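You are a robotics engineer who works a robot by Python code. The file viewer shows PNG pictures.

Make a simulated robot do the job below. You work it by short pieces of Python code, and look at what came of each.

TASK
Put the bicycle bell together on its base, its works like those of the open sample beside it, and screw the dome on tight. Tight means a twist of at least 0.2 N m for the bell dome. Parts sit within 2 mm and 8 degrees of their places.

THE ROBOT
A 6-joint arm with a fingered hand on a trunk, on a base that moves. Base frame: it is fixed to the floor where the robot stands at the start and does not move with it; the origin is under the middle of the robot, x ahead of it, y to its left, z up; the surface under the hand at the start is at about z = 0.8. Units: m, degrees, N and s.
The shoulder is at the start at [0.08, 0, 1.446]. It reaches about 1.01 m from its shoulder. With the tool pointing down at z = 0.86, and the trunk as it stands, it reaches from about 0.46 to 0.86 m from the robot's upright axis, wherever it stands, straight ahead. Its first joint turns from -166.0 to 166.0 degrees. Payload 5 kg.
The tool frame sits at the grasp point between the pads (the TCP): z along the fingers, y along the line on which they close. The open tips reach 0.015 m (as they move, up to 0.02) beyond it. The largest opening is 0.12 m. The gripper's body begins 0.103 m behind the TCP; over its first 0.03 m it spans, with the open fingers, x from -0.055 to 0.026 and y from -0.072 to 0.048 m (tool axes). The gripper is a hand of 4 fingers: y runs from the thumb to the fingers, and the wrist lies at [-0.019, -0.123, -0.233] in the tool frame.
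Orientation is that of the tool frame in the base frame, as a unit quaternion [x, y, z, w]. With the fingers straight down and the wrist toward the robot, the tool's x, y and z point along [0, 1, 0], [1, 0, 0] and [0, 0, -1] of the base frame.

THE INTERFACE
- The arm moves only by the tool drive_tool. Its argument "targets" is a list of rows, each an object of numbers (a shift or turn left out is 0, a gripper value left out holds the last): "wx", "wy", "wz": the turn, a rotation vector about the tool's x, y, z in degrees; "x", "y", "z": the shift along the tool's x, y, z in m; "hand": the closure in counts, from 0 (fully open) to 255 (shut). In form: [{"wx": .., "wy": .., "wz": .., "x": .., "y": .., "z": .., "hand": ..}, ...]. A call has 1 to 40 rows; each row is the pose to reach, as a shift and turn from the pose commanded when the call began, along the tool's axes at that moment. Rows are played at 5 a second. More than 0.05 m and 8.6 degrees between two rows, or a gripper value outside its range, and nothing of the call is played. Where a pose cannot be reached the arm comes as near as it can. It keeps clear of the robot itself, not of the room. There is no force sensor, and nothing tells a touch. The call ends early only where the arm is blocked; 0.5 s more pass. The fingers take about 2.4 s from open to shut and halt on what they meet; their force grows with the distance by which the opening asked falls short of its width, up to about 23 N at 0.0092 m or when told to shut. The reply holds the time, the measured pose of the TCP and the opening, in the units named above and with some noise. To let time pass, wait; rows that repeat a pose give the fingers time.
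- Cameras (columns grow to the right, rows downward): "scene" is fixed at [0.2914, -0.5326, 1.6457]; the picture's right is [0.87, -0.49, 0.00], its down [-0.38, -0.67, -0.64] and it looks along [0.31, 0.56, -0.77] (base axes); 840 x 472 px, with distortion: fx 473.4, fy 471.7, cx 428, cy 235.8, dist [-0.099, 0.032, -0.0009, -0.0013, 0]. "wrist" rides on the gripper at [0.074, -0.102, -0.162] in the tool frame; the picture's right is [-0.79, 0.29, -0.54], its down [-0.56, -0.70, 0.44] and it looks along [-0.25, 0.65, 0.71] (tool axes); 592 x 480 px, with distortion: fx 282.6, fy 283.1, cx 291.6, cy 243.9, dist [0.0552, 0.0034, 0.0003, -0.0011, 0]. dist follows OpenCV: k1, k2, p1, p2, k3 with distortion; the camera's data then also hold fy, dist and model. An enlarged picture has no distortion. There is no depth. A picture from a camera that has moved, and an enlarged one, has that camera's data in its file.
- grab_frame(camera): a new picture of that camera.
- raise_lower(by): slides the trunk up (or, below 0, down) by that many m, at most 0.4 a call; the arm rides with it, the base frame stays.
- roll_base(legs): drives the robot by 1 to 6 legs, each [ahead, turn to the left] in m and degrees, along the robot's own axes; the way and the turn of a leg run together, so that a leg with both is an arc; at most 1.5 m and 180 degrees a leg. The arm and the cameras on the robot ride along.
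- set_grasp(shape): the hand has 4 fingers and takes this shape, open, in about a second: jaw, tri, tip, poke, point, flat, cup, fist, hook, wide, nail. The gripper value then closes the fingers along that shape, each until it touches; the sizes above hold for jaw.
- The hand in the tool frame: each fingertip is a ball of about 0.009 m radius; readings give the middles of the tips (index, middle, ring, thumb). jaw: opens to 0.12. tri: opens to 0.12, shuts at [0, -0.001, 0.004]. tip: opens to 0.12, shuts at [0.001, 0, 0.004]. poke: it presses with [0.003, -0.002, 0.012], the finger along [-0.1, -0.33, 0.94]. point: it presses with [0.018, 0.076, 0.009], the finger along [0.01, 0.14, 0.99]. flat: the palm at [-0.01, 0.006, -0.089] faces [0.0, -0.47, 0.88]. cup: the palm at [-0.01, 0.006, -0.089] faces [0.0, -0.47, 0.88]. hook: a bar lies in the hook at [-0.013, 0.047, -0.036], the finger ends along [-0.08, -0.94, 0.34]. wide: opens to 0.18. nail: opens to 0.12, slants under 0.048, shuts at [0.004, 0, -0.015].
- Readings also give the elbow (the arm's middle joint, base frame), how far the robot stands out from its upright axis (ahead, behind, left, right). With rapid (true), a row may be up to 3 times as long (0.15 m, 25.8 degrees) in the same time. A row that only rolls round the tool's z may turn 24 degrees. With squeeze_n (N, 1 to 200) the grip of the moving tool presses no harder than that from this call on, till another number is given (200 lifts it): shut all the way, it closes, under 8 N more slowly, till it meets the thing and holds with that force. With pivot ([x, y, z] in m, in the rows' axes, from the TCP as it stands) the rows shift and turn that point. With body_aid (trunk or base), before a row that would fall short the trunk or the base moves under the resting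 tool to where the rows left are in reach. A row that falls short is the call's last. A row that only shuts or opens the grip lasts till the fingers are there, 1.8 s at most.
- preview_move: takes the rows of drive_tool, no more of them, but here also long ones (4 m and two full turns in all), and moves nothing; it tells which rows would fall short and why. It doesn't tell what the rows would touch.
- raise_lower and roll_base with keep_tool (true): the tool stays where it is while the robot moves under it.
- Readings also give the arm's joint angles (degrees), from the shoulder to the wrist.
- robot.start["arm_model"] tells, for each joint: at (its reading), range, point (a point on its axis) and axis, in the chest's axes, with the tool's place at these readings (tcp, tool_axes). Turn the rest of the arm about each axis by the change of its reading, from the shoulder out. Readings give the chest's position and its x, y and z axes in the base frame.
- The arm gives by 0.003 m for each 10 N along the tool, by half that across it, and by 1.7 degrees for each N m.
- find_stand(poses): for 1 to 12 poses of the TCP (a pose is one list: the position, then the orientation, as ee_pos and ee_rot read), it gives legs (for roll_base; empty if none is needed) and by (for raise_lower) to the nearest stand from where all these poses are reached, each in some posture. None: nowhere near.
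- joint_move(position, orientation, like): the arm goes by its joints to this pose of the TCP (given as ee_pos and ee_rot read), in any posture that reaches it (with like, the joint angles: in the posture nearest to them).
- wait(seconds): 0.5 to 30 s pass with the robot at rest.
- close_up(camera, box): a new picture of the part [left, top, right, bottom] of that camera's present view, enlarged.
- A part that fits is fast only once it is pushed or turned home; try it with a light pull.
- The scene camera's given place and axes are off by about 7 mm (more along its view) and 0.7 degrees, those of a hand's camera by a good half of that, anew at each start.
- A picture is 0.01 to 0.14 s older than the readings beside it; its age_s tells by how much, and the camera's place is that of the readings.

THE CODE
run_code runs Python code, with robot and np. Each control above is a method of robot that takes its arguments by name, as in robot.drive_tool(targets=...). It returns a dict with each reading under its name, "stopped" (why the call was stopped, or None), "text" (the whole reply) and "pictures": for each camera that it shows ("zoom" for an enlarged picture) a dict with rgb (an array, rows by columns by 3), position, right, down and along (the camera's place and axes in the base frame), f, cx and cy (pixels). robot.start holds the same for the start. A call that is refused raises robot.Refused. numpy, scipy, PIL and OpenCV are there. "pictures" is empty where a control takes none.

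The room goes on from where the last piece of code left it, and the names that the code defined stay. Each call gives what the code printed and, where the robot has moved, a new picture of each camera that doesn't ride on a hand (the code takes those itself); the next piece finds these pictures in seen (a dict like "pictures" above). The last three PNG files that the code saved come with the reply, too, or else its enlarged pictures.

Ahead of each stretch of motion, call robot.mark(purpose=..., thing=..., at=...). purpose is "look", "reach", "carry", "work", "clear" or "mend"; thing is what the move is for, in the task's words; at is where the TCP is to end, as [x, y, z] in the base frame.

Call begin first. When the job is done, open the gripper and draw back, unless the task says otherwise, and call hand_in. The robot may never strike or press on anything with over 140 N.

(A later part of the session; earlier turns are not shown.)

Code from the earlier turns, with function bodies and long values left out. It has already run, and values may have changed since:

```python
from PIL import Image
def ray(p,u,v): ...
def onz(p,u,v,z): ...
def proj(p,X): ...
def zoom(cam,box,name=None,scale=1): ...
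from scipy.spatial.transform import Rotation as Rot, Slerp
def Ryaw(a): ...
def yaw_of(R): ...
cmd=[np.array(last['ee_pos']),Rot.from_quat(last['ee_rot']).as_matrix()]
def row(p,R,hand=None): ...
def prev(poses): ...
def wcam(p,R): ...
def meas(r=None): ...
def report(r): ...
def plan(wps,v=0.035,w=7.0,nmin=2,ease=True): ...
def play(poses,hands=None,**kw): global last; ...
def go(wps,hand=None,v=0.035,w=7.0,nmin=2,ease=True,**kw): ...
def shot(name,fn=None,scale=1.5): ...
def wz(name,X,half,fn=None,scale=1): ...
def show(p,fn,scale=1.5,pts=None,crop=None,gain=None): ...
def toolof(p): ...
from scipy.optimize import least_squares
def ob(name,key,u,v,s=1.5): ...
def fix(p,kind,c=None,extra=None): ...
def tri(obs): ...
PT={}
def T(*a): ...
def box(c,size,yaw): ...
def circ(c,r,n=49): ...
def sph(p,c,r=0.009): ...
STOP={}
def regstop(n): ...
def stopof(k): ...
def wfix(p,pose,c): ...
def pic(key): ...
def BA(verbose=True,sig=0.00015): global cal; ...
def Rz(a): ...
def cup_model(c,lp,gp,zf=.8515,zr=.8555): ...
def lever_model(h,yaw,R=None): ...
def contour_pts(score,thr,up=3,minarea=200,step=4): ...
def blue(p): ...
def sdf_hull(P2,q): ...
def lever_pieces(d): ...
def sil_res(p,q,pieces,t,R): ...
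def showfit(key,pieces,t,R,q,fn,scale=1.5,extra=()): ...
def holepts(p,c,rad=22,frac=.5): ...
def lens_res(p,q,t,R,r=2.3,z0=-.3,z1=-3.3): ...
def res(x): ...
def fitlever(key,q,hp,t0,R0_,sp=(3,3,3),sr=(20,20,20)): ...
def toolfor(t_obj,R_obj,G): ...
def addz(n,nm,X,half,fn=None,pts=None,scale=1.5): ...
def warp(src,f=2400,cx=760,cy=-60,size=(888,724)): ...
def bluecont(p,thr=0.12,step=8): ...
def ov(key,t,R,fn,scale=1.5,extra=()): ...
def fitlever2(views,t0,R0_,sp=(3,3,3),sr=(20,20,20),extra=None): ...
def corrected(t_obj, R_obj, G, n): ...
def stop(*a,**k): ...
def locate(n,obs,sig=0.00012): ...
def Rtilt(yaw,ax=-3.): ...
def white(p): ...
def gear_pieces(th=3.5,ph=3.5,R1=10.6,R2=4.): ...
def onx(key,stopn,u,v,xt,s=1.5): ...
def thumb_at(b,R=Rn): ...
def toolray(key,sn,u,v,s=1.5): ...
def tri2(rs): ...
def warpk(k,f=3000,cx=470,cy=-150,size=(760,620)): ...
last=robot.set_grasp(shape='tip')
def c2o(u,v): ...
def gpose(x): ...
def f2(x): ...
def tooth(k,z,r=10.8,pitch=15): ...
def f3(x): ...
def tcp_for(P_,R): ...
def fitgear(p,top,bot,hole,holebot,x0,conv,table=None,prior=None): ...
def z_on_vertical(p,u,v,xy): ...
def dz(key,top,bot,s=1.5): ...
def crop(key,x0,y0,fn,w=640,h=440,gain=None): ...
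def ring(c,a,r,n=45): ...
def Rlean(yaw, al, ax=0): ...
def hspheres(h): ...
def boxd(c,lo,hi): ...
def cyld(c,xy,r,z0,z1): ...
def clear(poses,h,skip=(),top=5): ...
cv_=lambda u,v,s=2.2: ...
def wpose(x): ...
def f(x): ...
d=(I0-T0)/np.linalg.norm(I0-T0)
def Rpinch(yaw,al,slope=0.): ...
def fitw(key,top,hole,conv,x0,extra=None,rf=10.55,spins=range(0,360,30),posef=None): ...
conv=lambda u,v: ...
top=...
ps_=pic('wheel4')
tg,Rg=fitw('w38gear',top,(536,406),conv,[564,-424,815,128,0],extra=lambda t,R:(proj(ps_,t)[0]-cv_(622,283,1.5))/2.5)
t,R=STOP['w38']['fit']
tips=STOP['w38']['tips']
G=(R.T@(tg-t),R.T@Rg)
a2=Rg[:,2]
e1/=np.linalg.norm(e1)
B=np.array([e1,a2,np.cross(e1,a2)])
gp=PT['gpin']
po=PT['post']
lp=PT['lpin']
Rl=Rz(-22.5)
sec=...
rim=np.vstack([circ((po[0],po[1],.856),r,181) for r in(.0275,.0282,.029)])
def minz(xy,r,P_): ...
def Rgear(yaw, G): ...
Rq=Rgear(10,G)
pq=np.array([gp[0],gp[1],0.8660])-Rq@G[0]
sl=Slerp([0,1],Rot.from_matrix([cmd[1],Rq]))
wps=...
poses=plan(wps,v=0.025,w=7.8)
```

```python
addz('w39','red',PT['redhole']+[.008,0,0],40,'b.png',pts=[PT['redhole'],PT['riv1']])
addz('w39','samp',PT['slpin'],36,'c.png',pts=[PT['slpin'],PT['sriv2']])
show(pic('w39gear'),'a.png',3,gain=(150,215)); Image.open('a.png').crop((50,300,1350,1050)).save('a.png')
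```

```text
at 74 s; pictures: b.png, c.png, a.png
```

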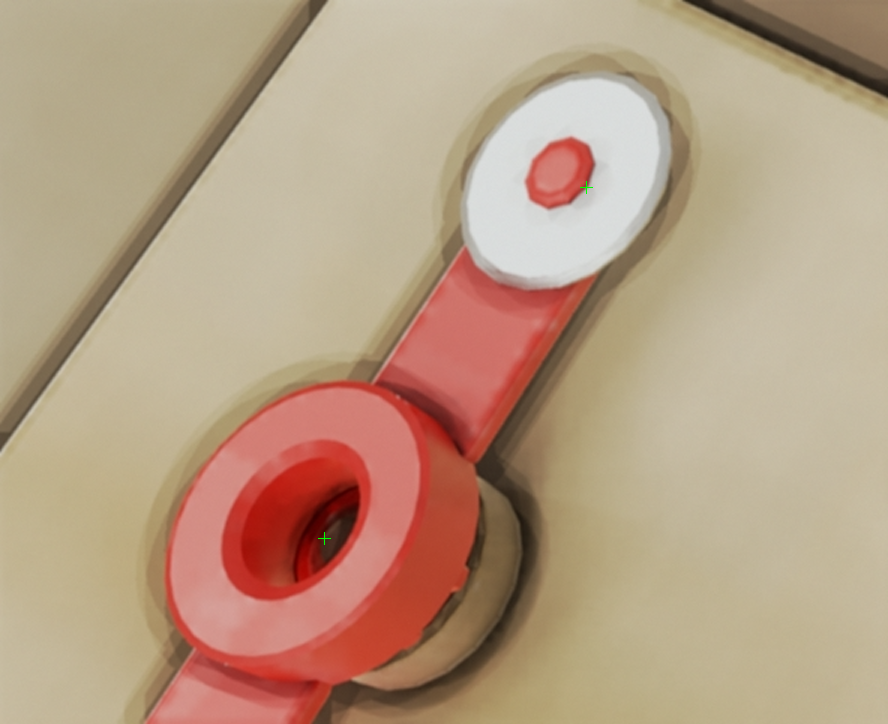

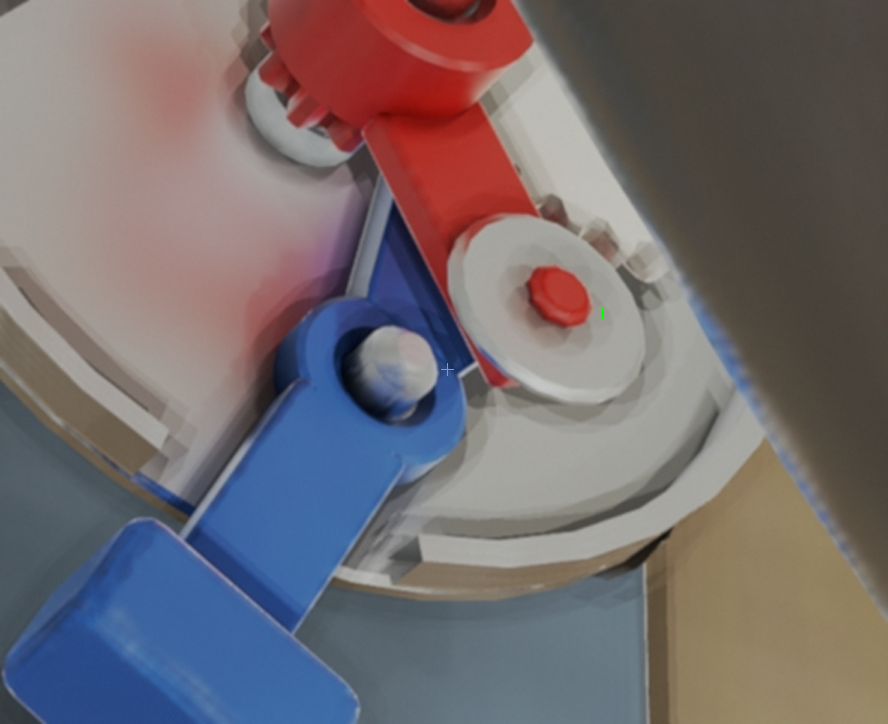

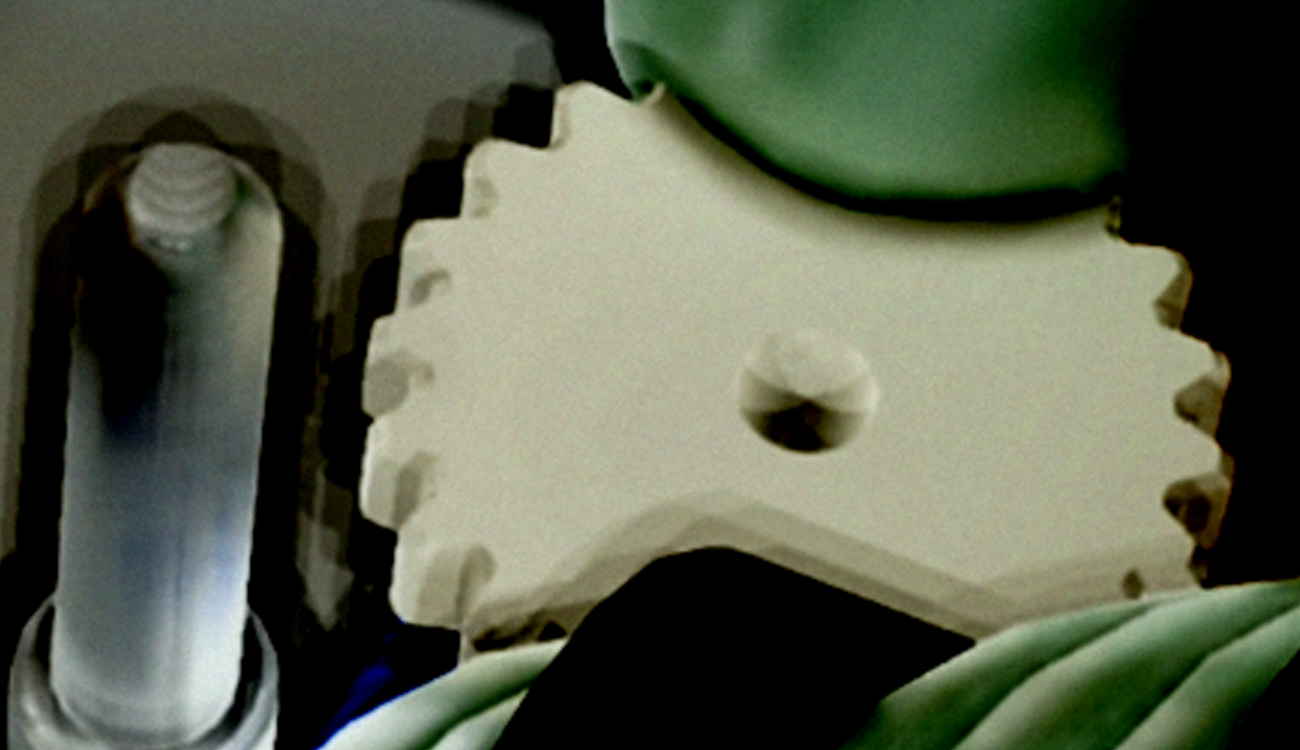

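```python
print(STOP['w39']['a'][0],STOP['w39']['b'][0]); print(last['text'])
obs39=[('post','w39gear',116,245),('post','w39base',404,200),('lpin','w39base',349,528),('redhole','w39red',297,520),('riv1','w39red',560,170),('slpin','w39samp',410,354),('sriv2','w39samp',562,294)]
locate('w39',obs39)
print(Rot.from_matrix(STOP['w39']['fit'][1]@cmd[1].T).as_rotvec(degrees=True))
t,R=STOP['w39']['fit']
tg=t+R@G[0]; Rg=R@G[1]; print('gear by old in-hand',tg,Rg[:,2])
ag=Rg[:,2]
show(pic('w39gear'),'a.png',1.5,[ring(tg,ag,.01045),ring(tg,ag,.0018),ring(tg-.004*ag,ag,.0108),po,ring(po-[0,0,.0015],[0,0,1],.0025),ring([po[0],po[1],.856],[0,0,1],.0036),gp,np.array([gp,gp+[0,0,.013]])]+[tg+Rg@tooth(k,0,10.45,360/22) for k in range(22)])
show(pic('w39base'),'b.png',1.5,[po,lp,ring([po[0],po[1],.856],[0,0,1],.0275,90),ring([po[0],po[1],.856],[0,0,1],.029,90),ring([po[0],po[1],.856],[0,0,1],.0036),gp])
```

```text
[ 0.6411 -0.2926  0.8756] [ 0.6405 -0.2927  0.8759]
clock: 73.7
ee_pos: [0.6405, -0.2927, 0.8759]
ee_rot: [0.64, 0.729, 0.171, -0.171]
opening: 0.0135
shape: tip
fingertips: [[0.0026, 0.0153, 0.0059], [-0.0118, -0.0037, -0.0576], [-0.0333, -0.0078, -0.0667], [0.0001, -0.0184, 0.0036]]
joint angles: [44.1, 40.6, 0.0, 40.1, 47.5, -77.9, -51.3]
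elbow: [0.2916, -0.2068, 1.1612]
joints allow a turn about the tool's z of: [120.0, -10.0]
trunk travel left (down, up): [-0.725, 0.115]
robot x, y, heading: [0.0006, -0.0, -0.2]
stands out: [0.697, 0.296, 0.338, 0.498]
chest position: [0.0003, -0.0004, 1.4455]
chest axes: [[1.0, 0.0, -0.0001], [0.0, 1.0, 0.0002], [0.0001, -0.0002, 1.0]]
located [ 0.6406 -0.2946  0.8759] minus cmd [ 0.62 -0.99  0.44] res [-0.08  0.09 -0.05 -0.01 -0.05  0.24  0.02 -0.13  0.   -0.03  0.07 -0.17  0.15  0.1 ]
[0.261  0.1299 0.0035]
gear by old in-hand [ 0.6418 -0.2913  0.8737] [ 0.0023 -0.0046  1.    ]
at 74 s; pictures: a.png, b.png
```

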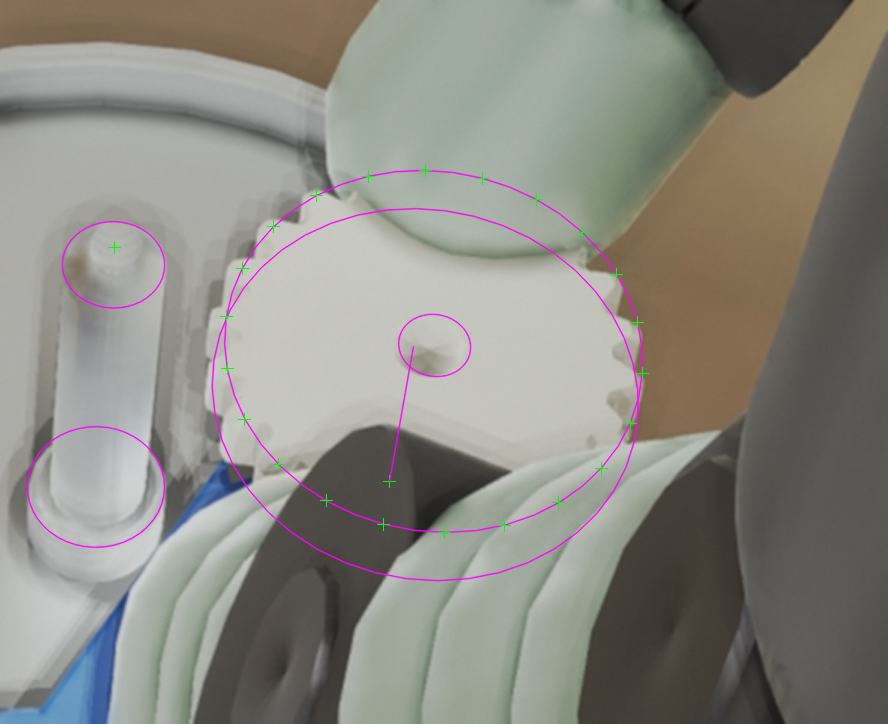

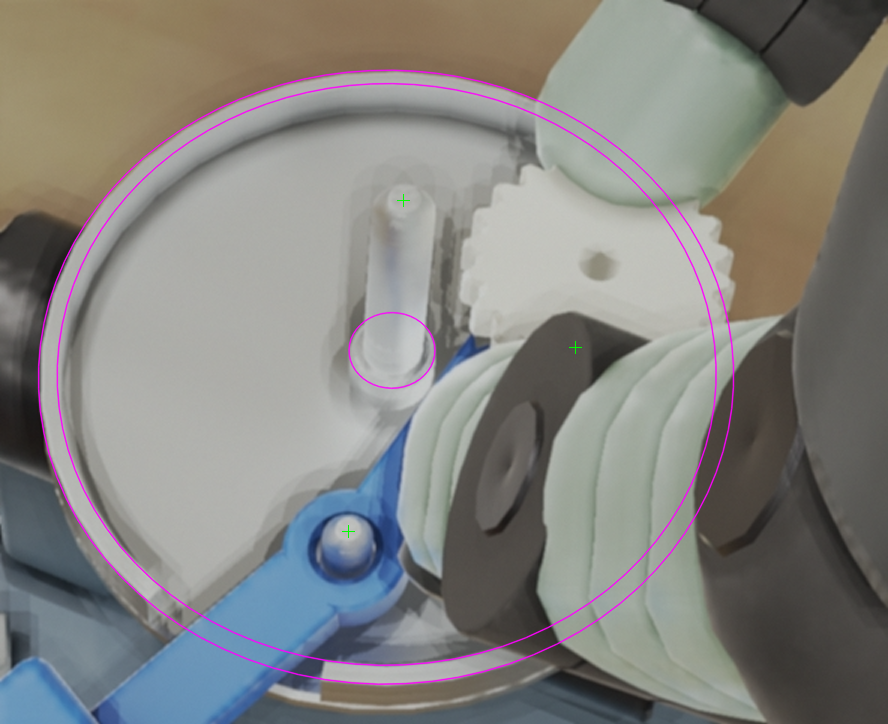

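```python
conv=lambda u,v:np.array([(50+u+.5)/3-.5,(300+v+.5)/3-.5])
top={3:(424,232),4:(487,148),5:(572,88),11:(1174,258),12:(1211,352),13:(1217,452),14:(1192,548)}
t,R=STOP['w39']['fit']
lpose=lambda x:gpose(x[:6])
def inhand_prior(t,R,G,s=(.0004,.0003,.0003)):
    return lambda tg,Rg:list((R.T@(tg-t)-G[0])/np.array(s))+list((R.T@Rg[:,2]-G[1][:,2])/.035)
tg,Rg=fitw('w39gear',top,(808,391),conv,[641.8,-291.3,873.7,0,0],extra=inhand_prior(t,R,G),rf=10.45,posef=lpose)
G2=(R.T@(tg-t),R.T@Rg); print(G2[0].round(5),G2[1][:,2].round(3))
bot=tg-0.008*Rg[:,2]; print('bottom',bot,'minus pin',((bot-gp)*1e3).round(2))
dlt=gp+[0,0,.0008]-bot
robot.mark(purpose='carry',thing='gear',at=(cmd[0]+dlt-[0,0,.003]).round(4).tolist())
p0=cmd[0].copy(); R_=cmd[1]
play([(p0+dlt*[1,1,.5],R_),(p0+dlt,R_)])
n=stop([('gear',cmd[0]+cmd[1]@G[0],30,None),('base',np.array([.632,-.281,.865]),48,None)],None)
show(pic(n+'gear'),'a.png',1.5,gain=(90,220)); show(pic(n+'base'),'b.png',1.5)
addz(n,'samp',PT['slpin'],36,'c.png')
```

```text
[ 641.66 -291.02  873.65    0.38    1.3   140.84   10.44] cost 3.6 sd [0.16 0.06 0.25 0.76 0.86 0.48 0.03]
[0.002  0.0014 0.0036] [ 0.459  0.053 -0.887]
bottom [ 0.6415 -0.291   0.8657] minus pin [-0.   -0.62  5.39]
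t 74.4 stopped None pos [ 0.6395 -0.2938  0.8709] yaw 7.0 err mm [-0.5 -0.8  0.1] rot err [ 0.26  0.12 -0.  ] open 0.0135
w40 [ 0.6404 -0.2931  0.8708] yaw 7.02 minus cmd [ 0.4 -0.1 -0.1] [0.21 0.07 0.03] tips [[0.0026, 0.0153, 0.0059], [0.0001, -0.0184, 0.0036]]
at 74 s; pictures: scene, a.png, b.png, c.png
```

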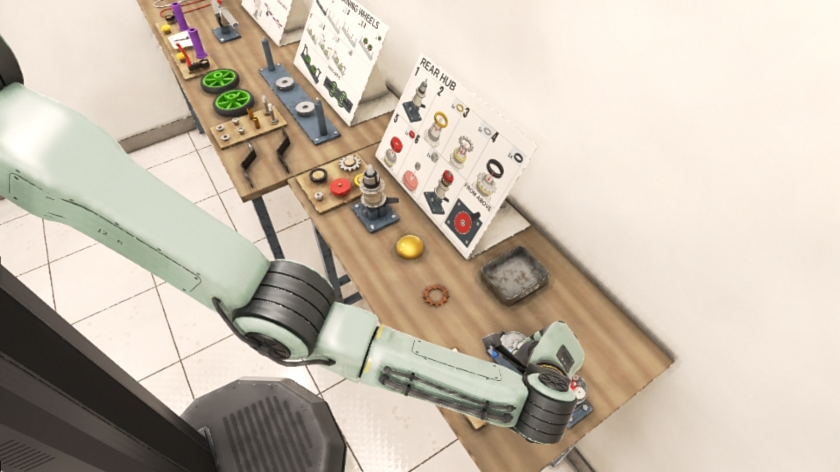

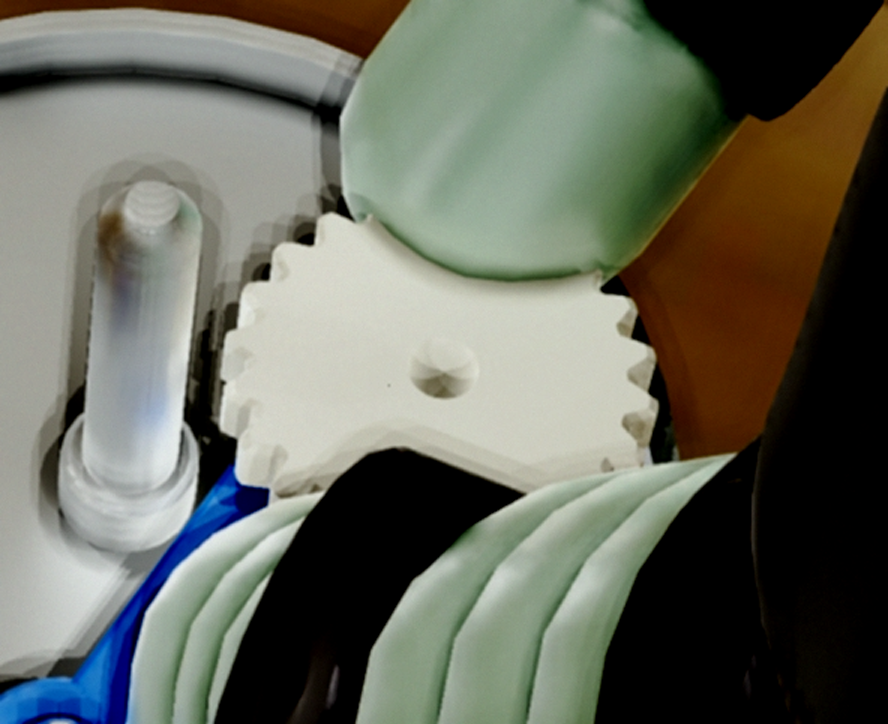

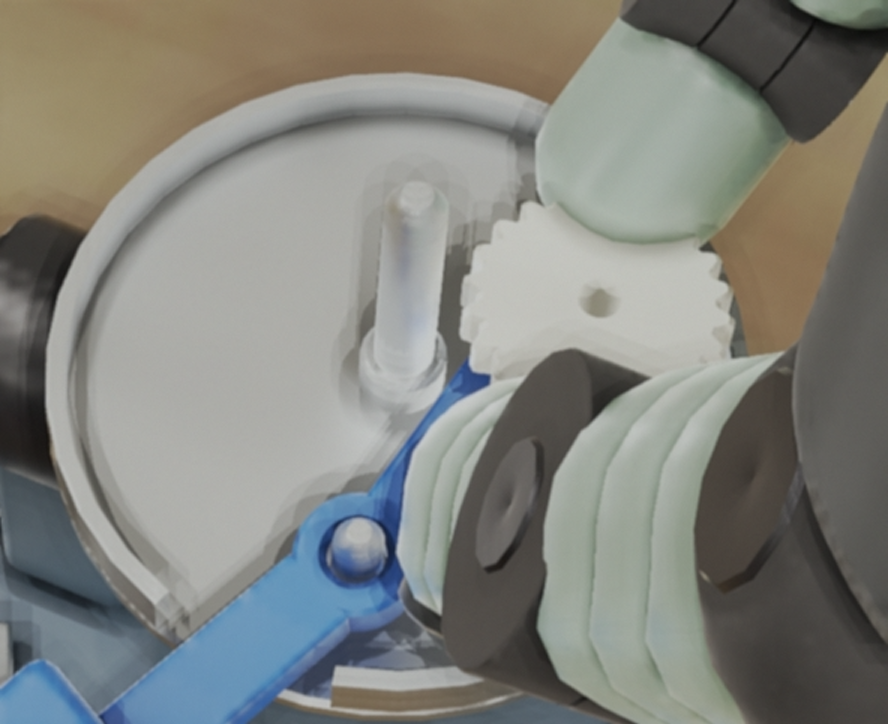

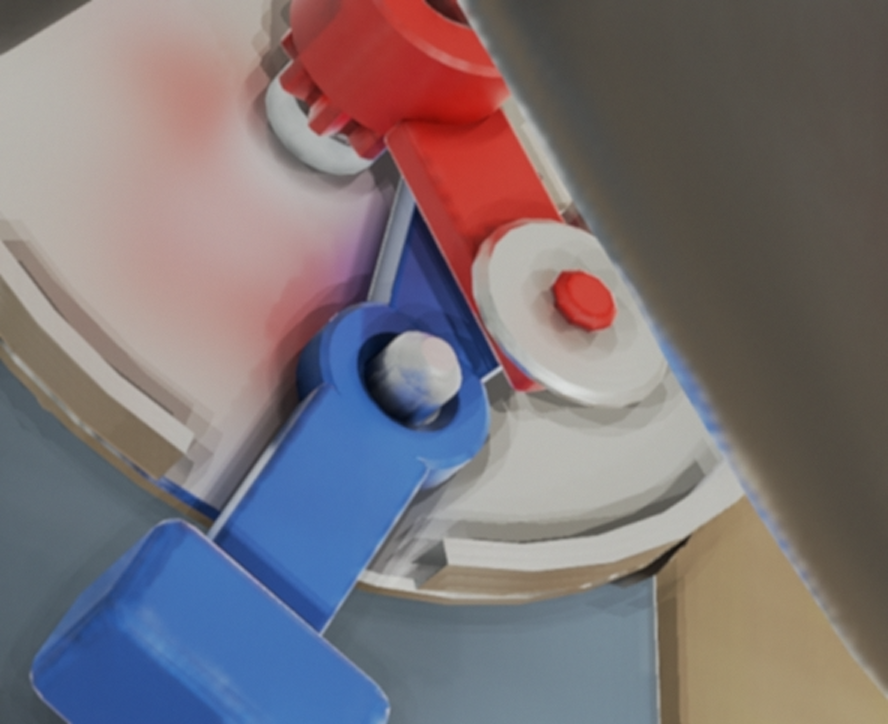

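```python
locate('w40',[('post','w40gear',152,205),('post','w40base',417,197),('lpin','w40base',358,532),('slpin','w40samp',436,357),('sriv2','w40samp',587,298)])
t,R=STOP['w40']['fit']; tg=t+R@G2[0]; Rg=R@G2[1]; ag=Rg[:,2]
print(proj(pic('w40gear'),tg)[0]*1.5+.25,'seen (444,368)')
bot=tg-0.008*ag; print('bottom',bot,'minus pin',((bot-gp)*1e3).round(2))
tips=STOP['w40']['tips']; print(t+R@tips[0],t+R@tips[3])
show(pic('w40base'),'b.png',1.5,[po,lp,ring([po[0],po[1],.856],[0,0,1],.029,90),ring([po[0],po[1],.856],[0,0,1],.0036),gp,ring(tg,ag,.0018),ring(bot,ag,.0018)])
```

```text
located [ 0.64   -0.2941  0.8709] minus cmd [-0.04 -1.1   0.08] res [-0.09  0.02 -0.05 -0.06  0.15  0.08 -0.09 -0.08  0.13  0.07]
[442.4111 366.9585] seen (444,368)
bottom [ 0.6408 -0.2905  0.8607] minus pin [-0.65 -0.12  0.44]
[ 0.6547 -0.2872  0.8674] [ 0.6216 -0.2946  0.8672]
at 74 s; pictures: b.png
```

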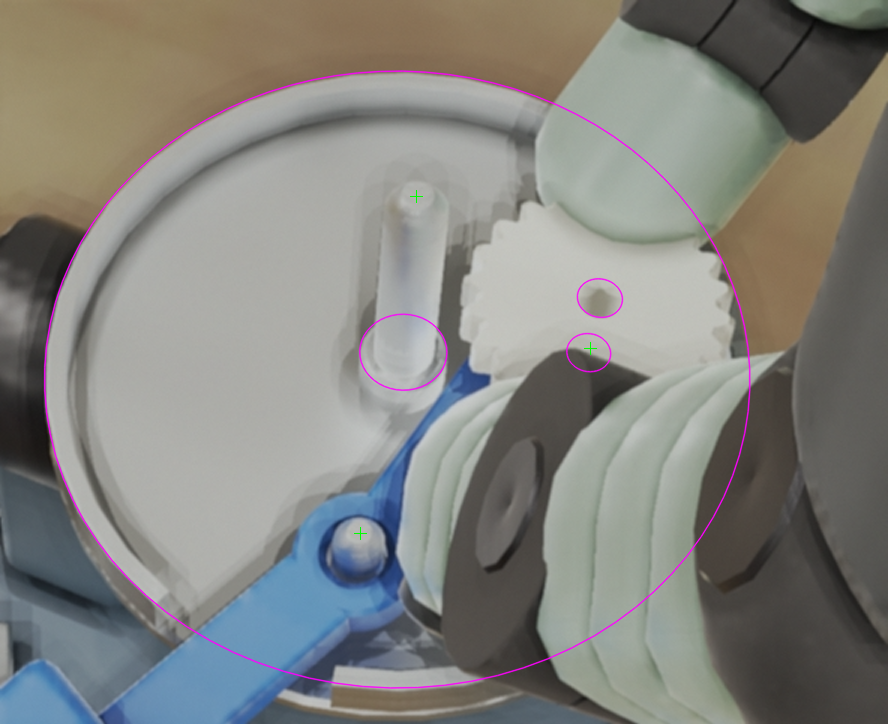

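```python
p0=cmd[0].copy(); R_=cmd[1]
robot.mark(purpose='carry',thing='gear',at=(p0+[.0006,.0002,-.003]).round(4).tolist())
play([(p0+[.0007,.0002,-.0005],R_),(p0+[.0007,.0002,-.0018],R_),(p0+[.0007,.0002,-.003],R_)])
n=stop([('gear',cmd[0]+cmd[1]@G[0],30,None),('base',np.array([.632,-.281,.865]),48,None)],None)
show(pic(n+'gear'),'a.png',1.5,gain=(90,220)); show(pic(n+'base'),'b.png',1.5)
addz(n,'samp',PT['slpin'],36,'c.png')
```

```text
t 75.3 stopped None pos [ 0.6412 -0.291   0.8689] yaw 7.0 err mm [0.5 1.8 1.1] rot err [0.32 0.03 0.05] open 0.0134
w41 [ 0.6411 -0.2915  0.869 ] yaw 7.04 minus cmd [0.4 1.3 1.2] [0.26 0.02 0.05] tips [[0.0023, 0.0146, 0.0053], [0.0012, -0.0181, 0.0036]]
at 75 s; pictures: scene, a.png, b.png, c.png
```

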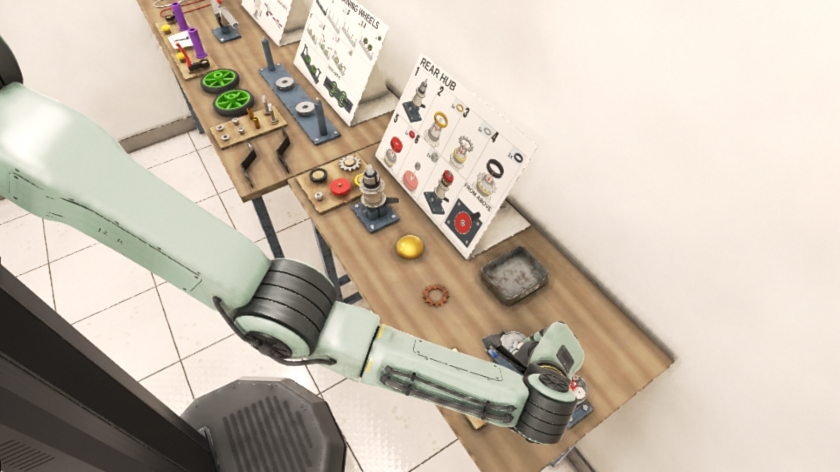

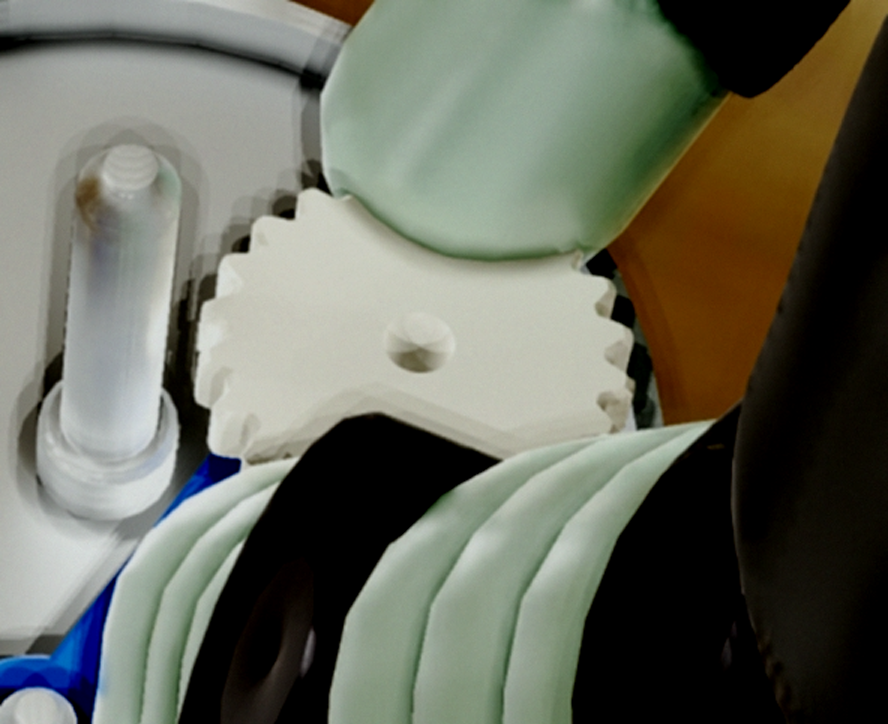

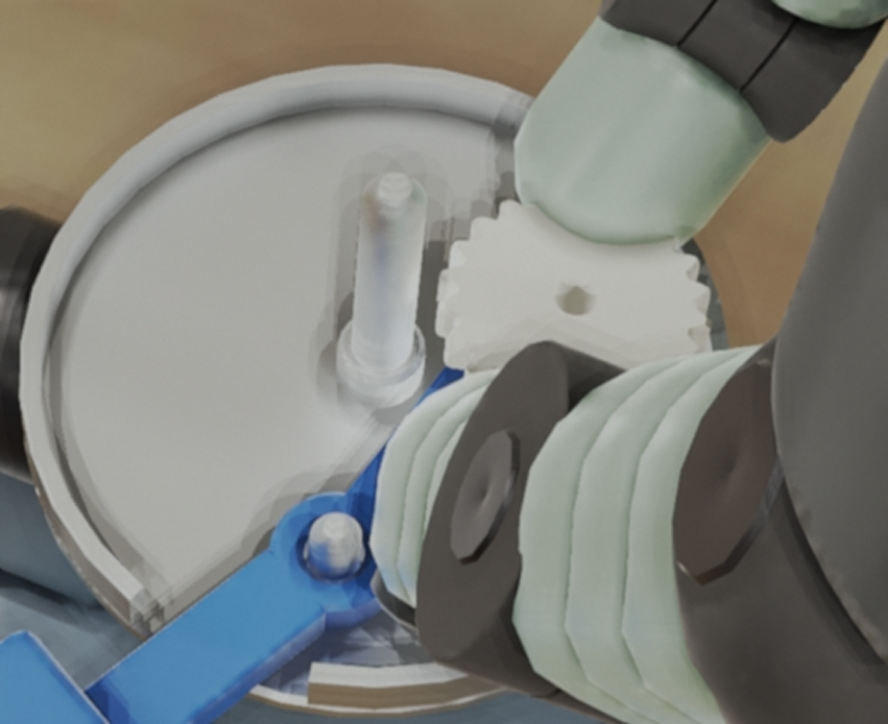

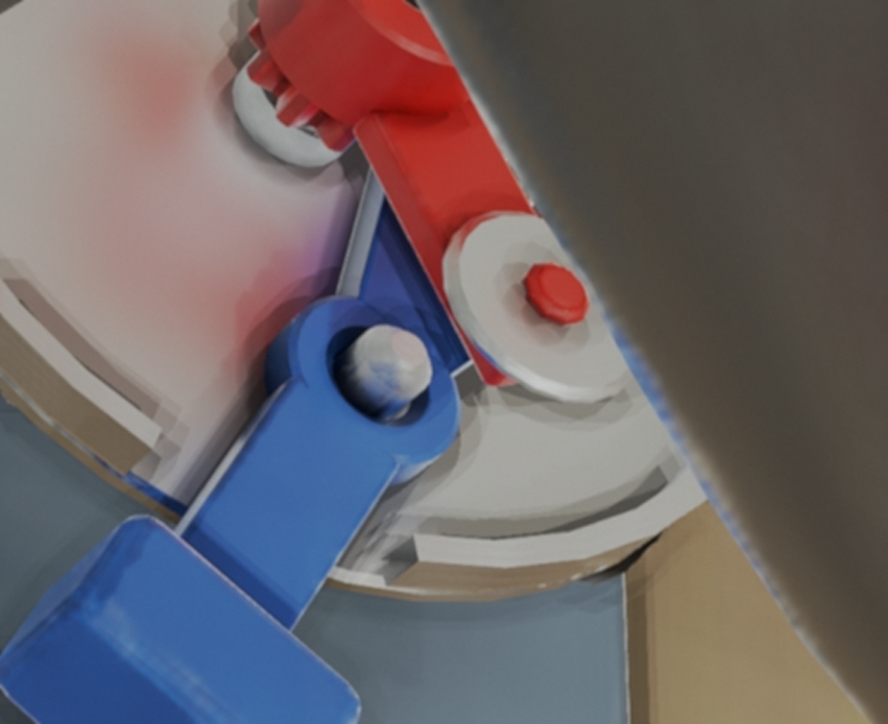

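```python
locate('w41',[('post','w41gear',130,168),('post','w41base',394,188),('lpin','w41base',335,528),('slpin','w41samp',407,352),('sriv2','w41samp',559,292)])
show(pic('w41gear'),'a.png',3,gain=(150,215)); Image.open('a.png').crop((50,300,1350,1050)).save('a.png')
t,R=STOP['w41']['fit']; tg=t+R@G2[0]; Rg=R@G2[1]; ag=Rg[:,2]
print(proj(pic('w41gear'),tg)[0]*1.5+.25,'seen (420,343)')
bot=tg-0.008*ag; print('bottom',bot,'minus pin',((bot-gp)*1e3).round(2))
tips=STOP['w41']['tips']; print(t+R@tips[0],t+R@tips[3])
```

```text
located [ 0.6411 -0.294   0.8689] minus cmd [ 0.41 -1.18  1.05] res [-0.08  0.09  0.01 -0.01  0.15  0.04 -0.13 -0.11  0.17  0.06]
[427.4111 337.4085] seen (420,343)
bottom [ 0.642  -0.2903  0.8587] minus pin [ 0.51  0.01 -1.59]
[ 0.6552 -0.2877  0.8658] [ 0.6229 -0.2935  0.8657]
at 75 s; pictures: a.png
```

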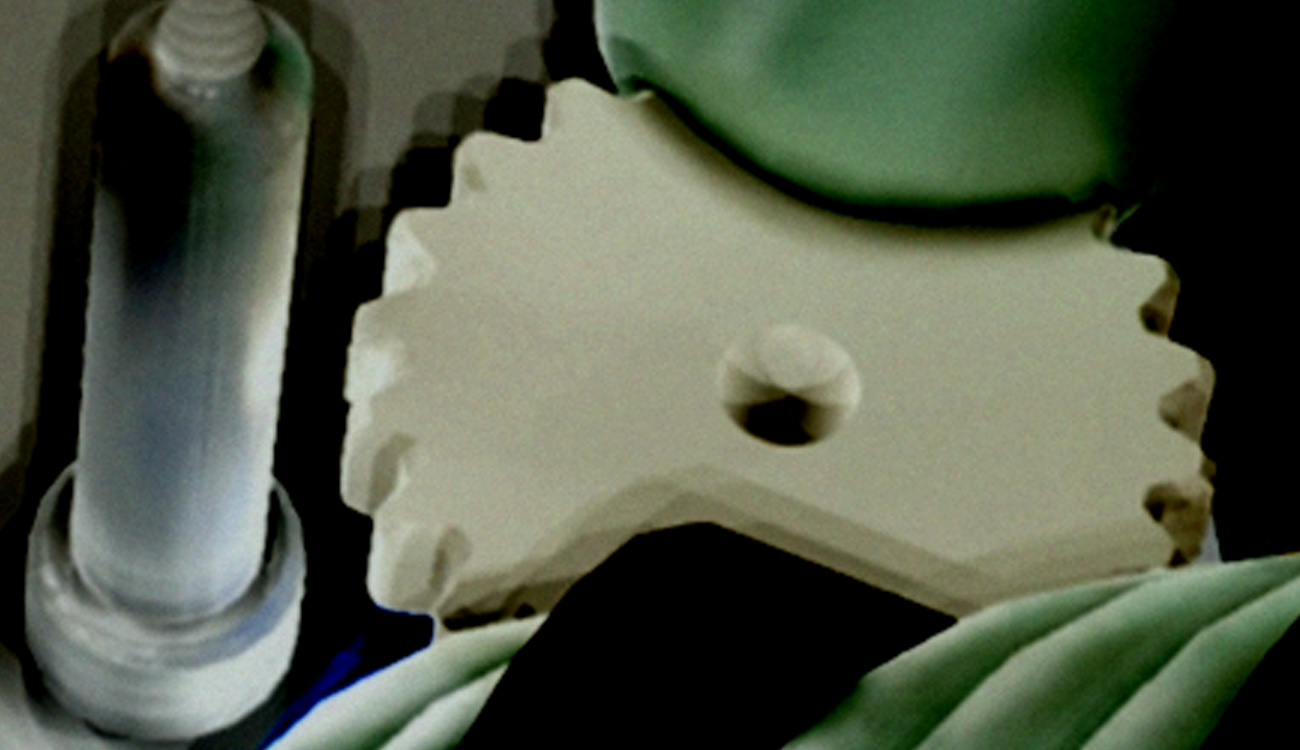

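```python
show(pic('w12gear'),'a.png',1.5); show(pic('w6lev'),'b.png',1.5); show(pic('w5lev'),'c.png',1.5)
for k in ['G','GL','Glev','G0','G1']:
    if k in globals(): print(k,globals()[k])
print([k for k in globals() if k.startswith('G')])
```

```text
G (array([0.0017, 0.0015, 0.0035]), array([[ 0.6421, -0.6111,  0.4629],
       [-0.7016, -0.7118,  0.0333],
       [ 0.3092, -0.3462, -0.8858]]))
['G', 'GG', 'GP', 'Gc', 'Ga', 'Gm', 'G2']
at 75 s; pictures: a.png, b.png, c.png
```

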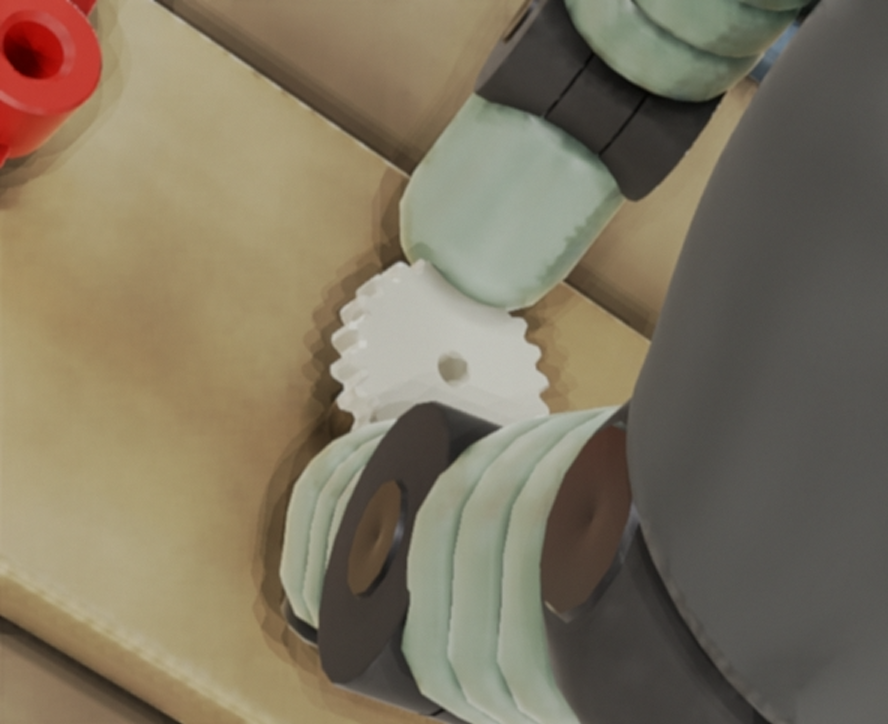

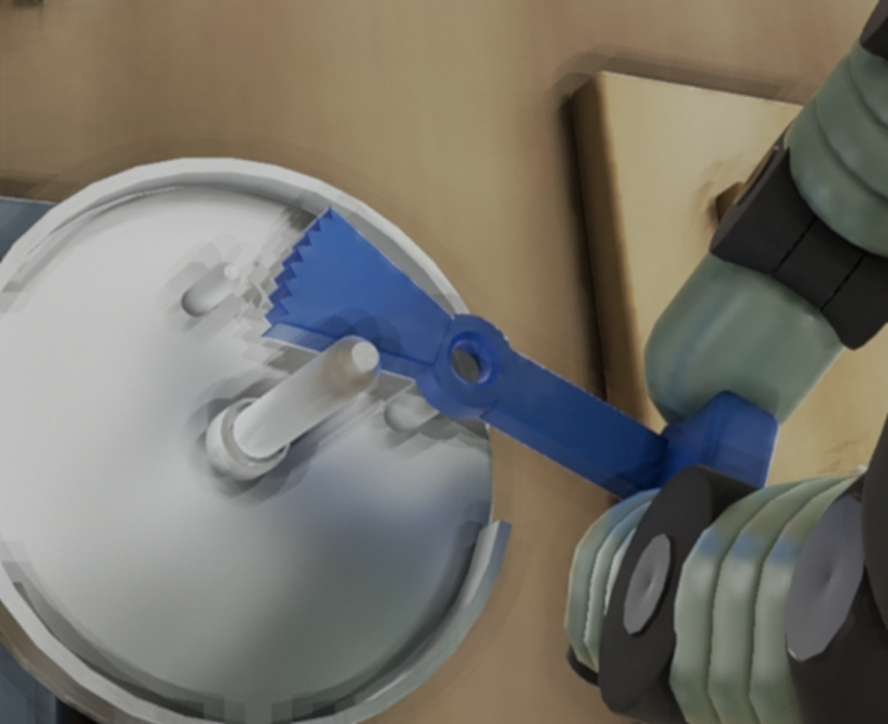

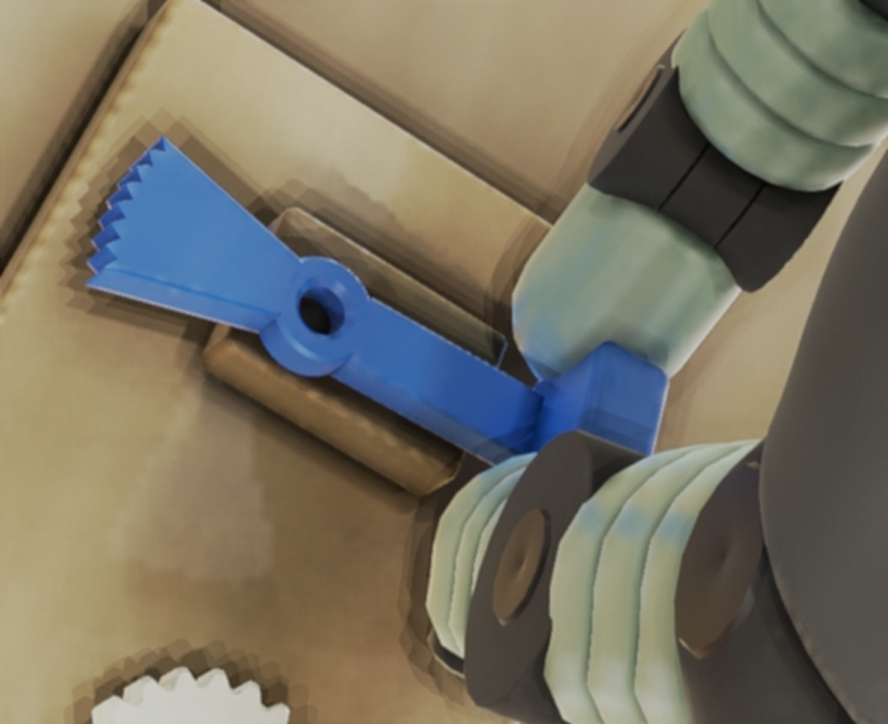

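```python
def about(p,R,c,rv):
    Q=Rot.from_rotvec(rv,degrees=True).as_matrix(); return np.array(c)+Q@(p-np.array(c)),Q@R
t,R=STOP['w41']['fit']; c=np.array([.6229,-.2935,.8587])+(cmd[0]-t)
ax=np.array([np.cos(np.radians(100)),np.sin(np.radians(100)),0])
P1=about(cmd[0],cmd[1],c,1.6*ax); P2=about(cmd[0],cmd[1],c,3.2*ax)
P1=(P1[0]+[-.0001,-.0002,0],P1[1]); P2=(P2[0]+[-.0003,-.0004,0],P2[1])
r=robot.preview_move(targets=[row(*P1),row(*P2)]); print(r['text'].split('\n')[0])
if r['text'].startswith('every'):
    robot.mark(purpose='carry',thing='gear',at=P2[0].round(4).tolist())
    play([P1,P2])
    n=stop([('gear',cmd[0]+cmd[1]@G[0],30,None),('base',np.array([.632,-.281,.865]),48,None)],None)
    show(pic(n+'gear'),'a.png',1.5,gain=(90,220)); show(pic(n+'base'),'b.png',1.5)
    addz(n,'samp',PT['slpin'],36,'c.png')
```

```text
every row is in reach
t 76.1 stopped None pos [ 0.6407 -0.2931  0.8677] yaw 7.0 err mm [-0.3 -0.   0.9] rot err [ 0.13 -0.23  0.01] open 0.0134
w42 [ 0.6401 -0.2923  0.8677] yaw 7.07 minus cmd [-0.8  0.8  0.9] [ 0.08 -0.2   0.07] tips [[0.0023, 0.0146, 0.0053], [0.0012, -0.0181, 0.0036]]
at 76 s; pictures: scene, a.png, b.png, c.png
```

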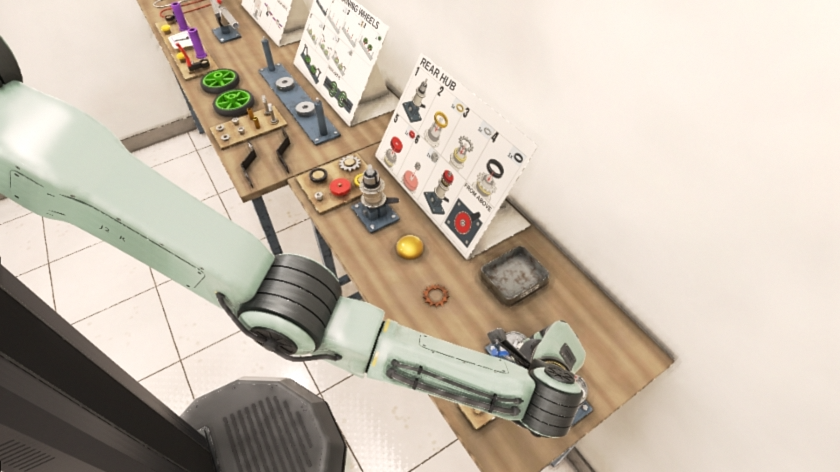

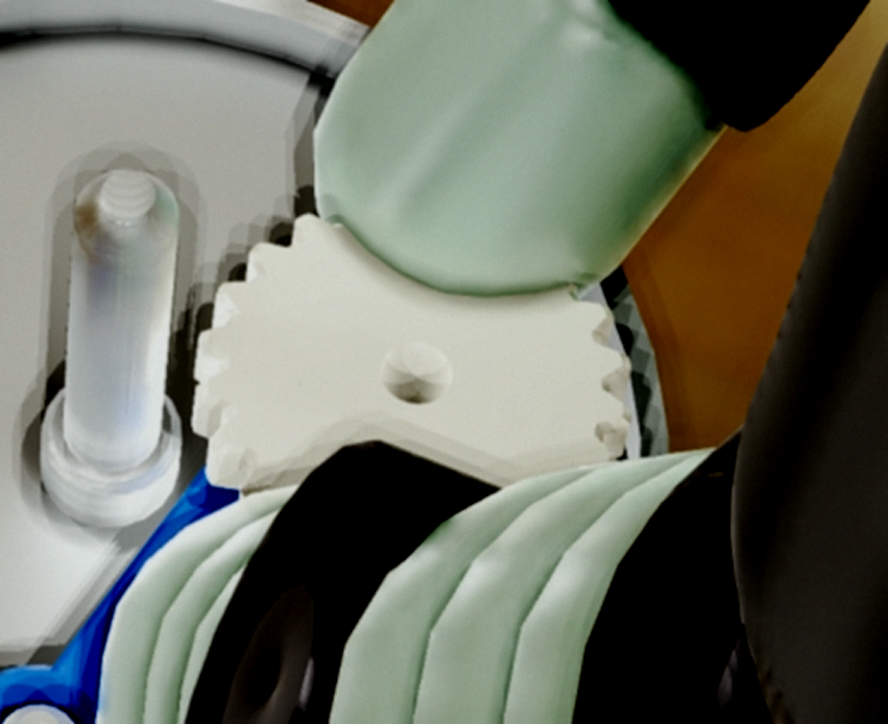

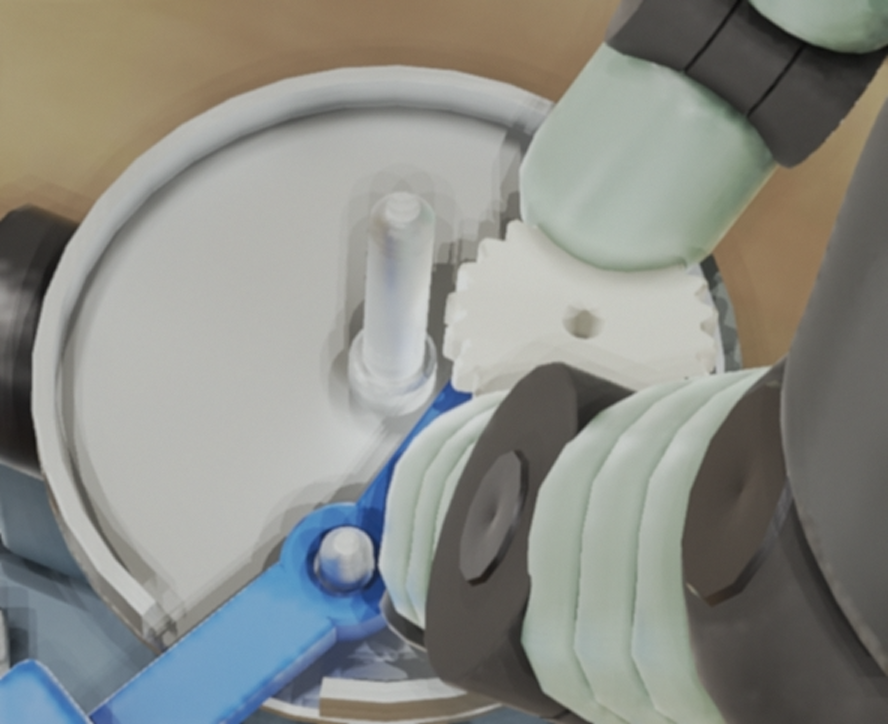

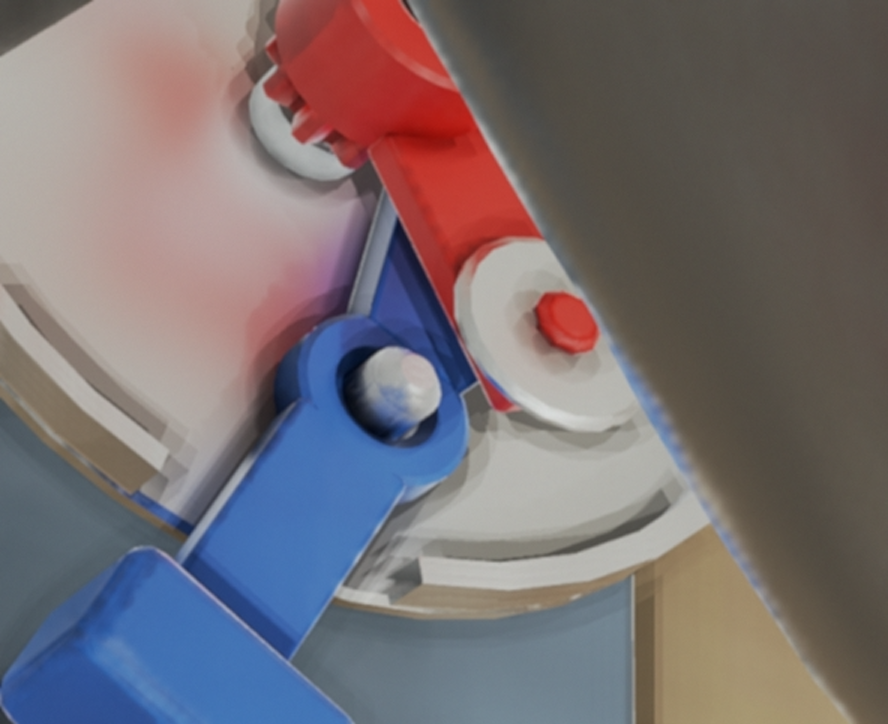

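```python
locate('w42',[('post','w42gear',128,194),('post','w42base',403,208),('lpin','w42base',345,542),('slpin','w42samp',418,376),('sriv2','w42samp',571,321)])
t,R=STOP['w42']['fit']; tg=t+R@G2[0]; Rg=R@G2[1]; ag=Rg[:,2]
p=pic('w42gear'); X=np.ravel(onz(p,*cv_(417,373,1.5),tg[2]) if onz.__code__.co_argcount==4 else onz(p,cv_(417,373,1.5),tg[2]))
bot=X-0.008*ag; print('top',X,'axis',ag,'bottom minus pin',((bot-gp)*1e3).round(2),'at pin top',((bot+ag*(gp[2]-bot[2])-gp)*1e3).round(2))
```

```text
located [ 0.6409 -0.2941  0.8681] minus cmd [-0.03 -0.98  1.23] res [-0.06  0.02 -0.07 -0.02  0.19  0.09 -0.15 -0.17  0.19  0.08]
top [ 0.6413 -0.2902  0.8657] axis [0.0716 0.0071 0.9974] bottom minus pin [-0.77  0.09 -2.5 ] at pin top [-0.59  0.11 -0.01]
at 76 s; pictures: none, as the robot has not moved
```

```python
p0=cmd[0].copy(); R_=cmd[1]
robot.mark(purpose='clear',thing='gear',at=(p0+[0,0,.002]).round(4).tolist())
play([(p0,R_),(p0+[0,0,.002],R_)],[203,203])
n=stop([('gear',cmd[0]+cmd[1]@G[0],30,None),('base',np.array([.632,-.281,.865]),48,None)],None)
show(pic(n+'gear'),'a.png',1.5,gain=(90,220)); show(pic(n+'base'),'b.png',1.5)
```

```text
t 77.8 stopped None pos [ 0.6402 -0.2922  0.8704] yaw 7.1 err mm [-0.8  0.9  1.6] rot err [ 0.12 -0.08  0.05] open 0.0233
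w43 [ 0.6408 -0.2931  0.8702] yaw 7.08 minus cmd [-0.2  0.   1.4] [ 0.03 -0.11  0.08] tips [[0.0018, 0.0179, 0.0037], [0.0013, -0.0227, 0.0031]]
at 78 s; pictures: scene, a.png, b.png
```

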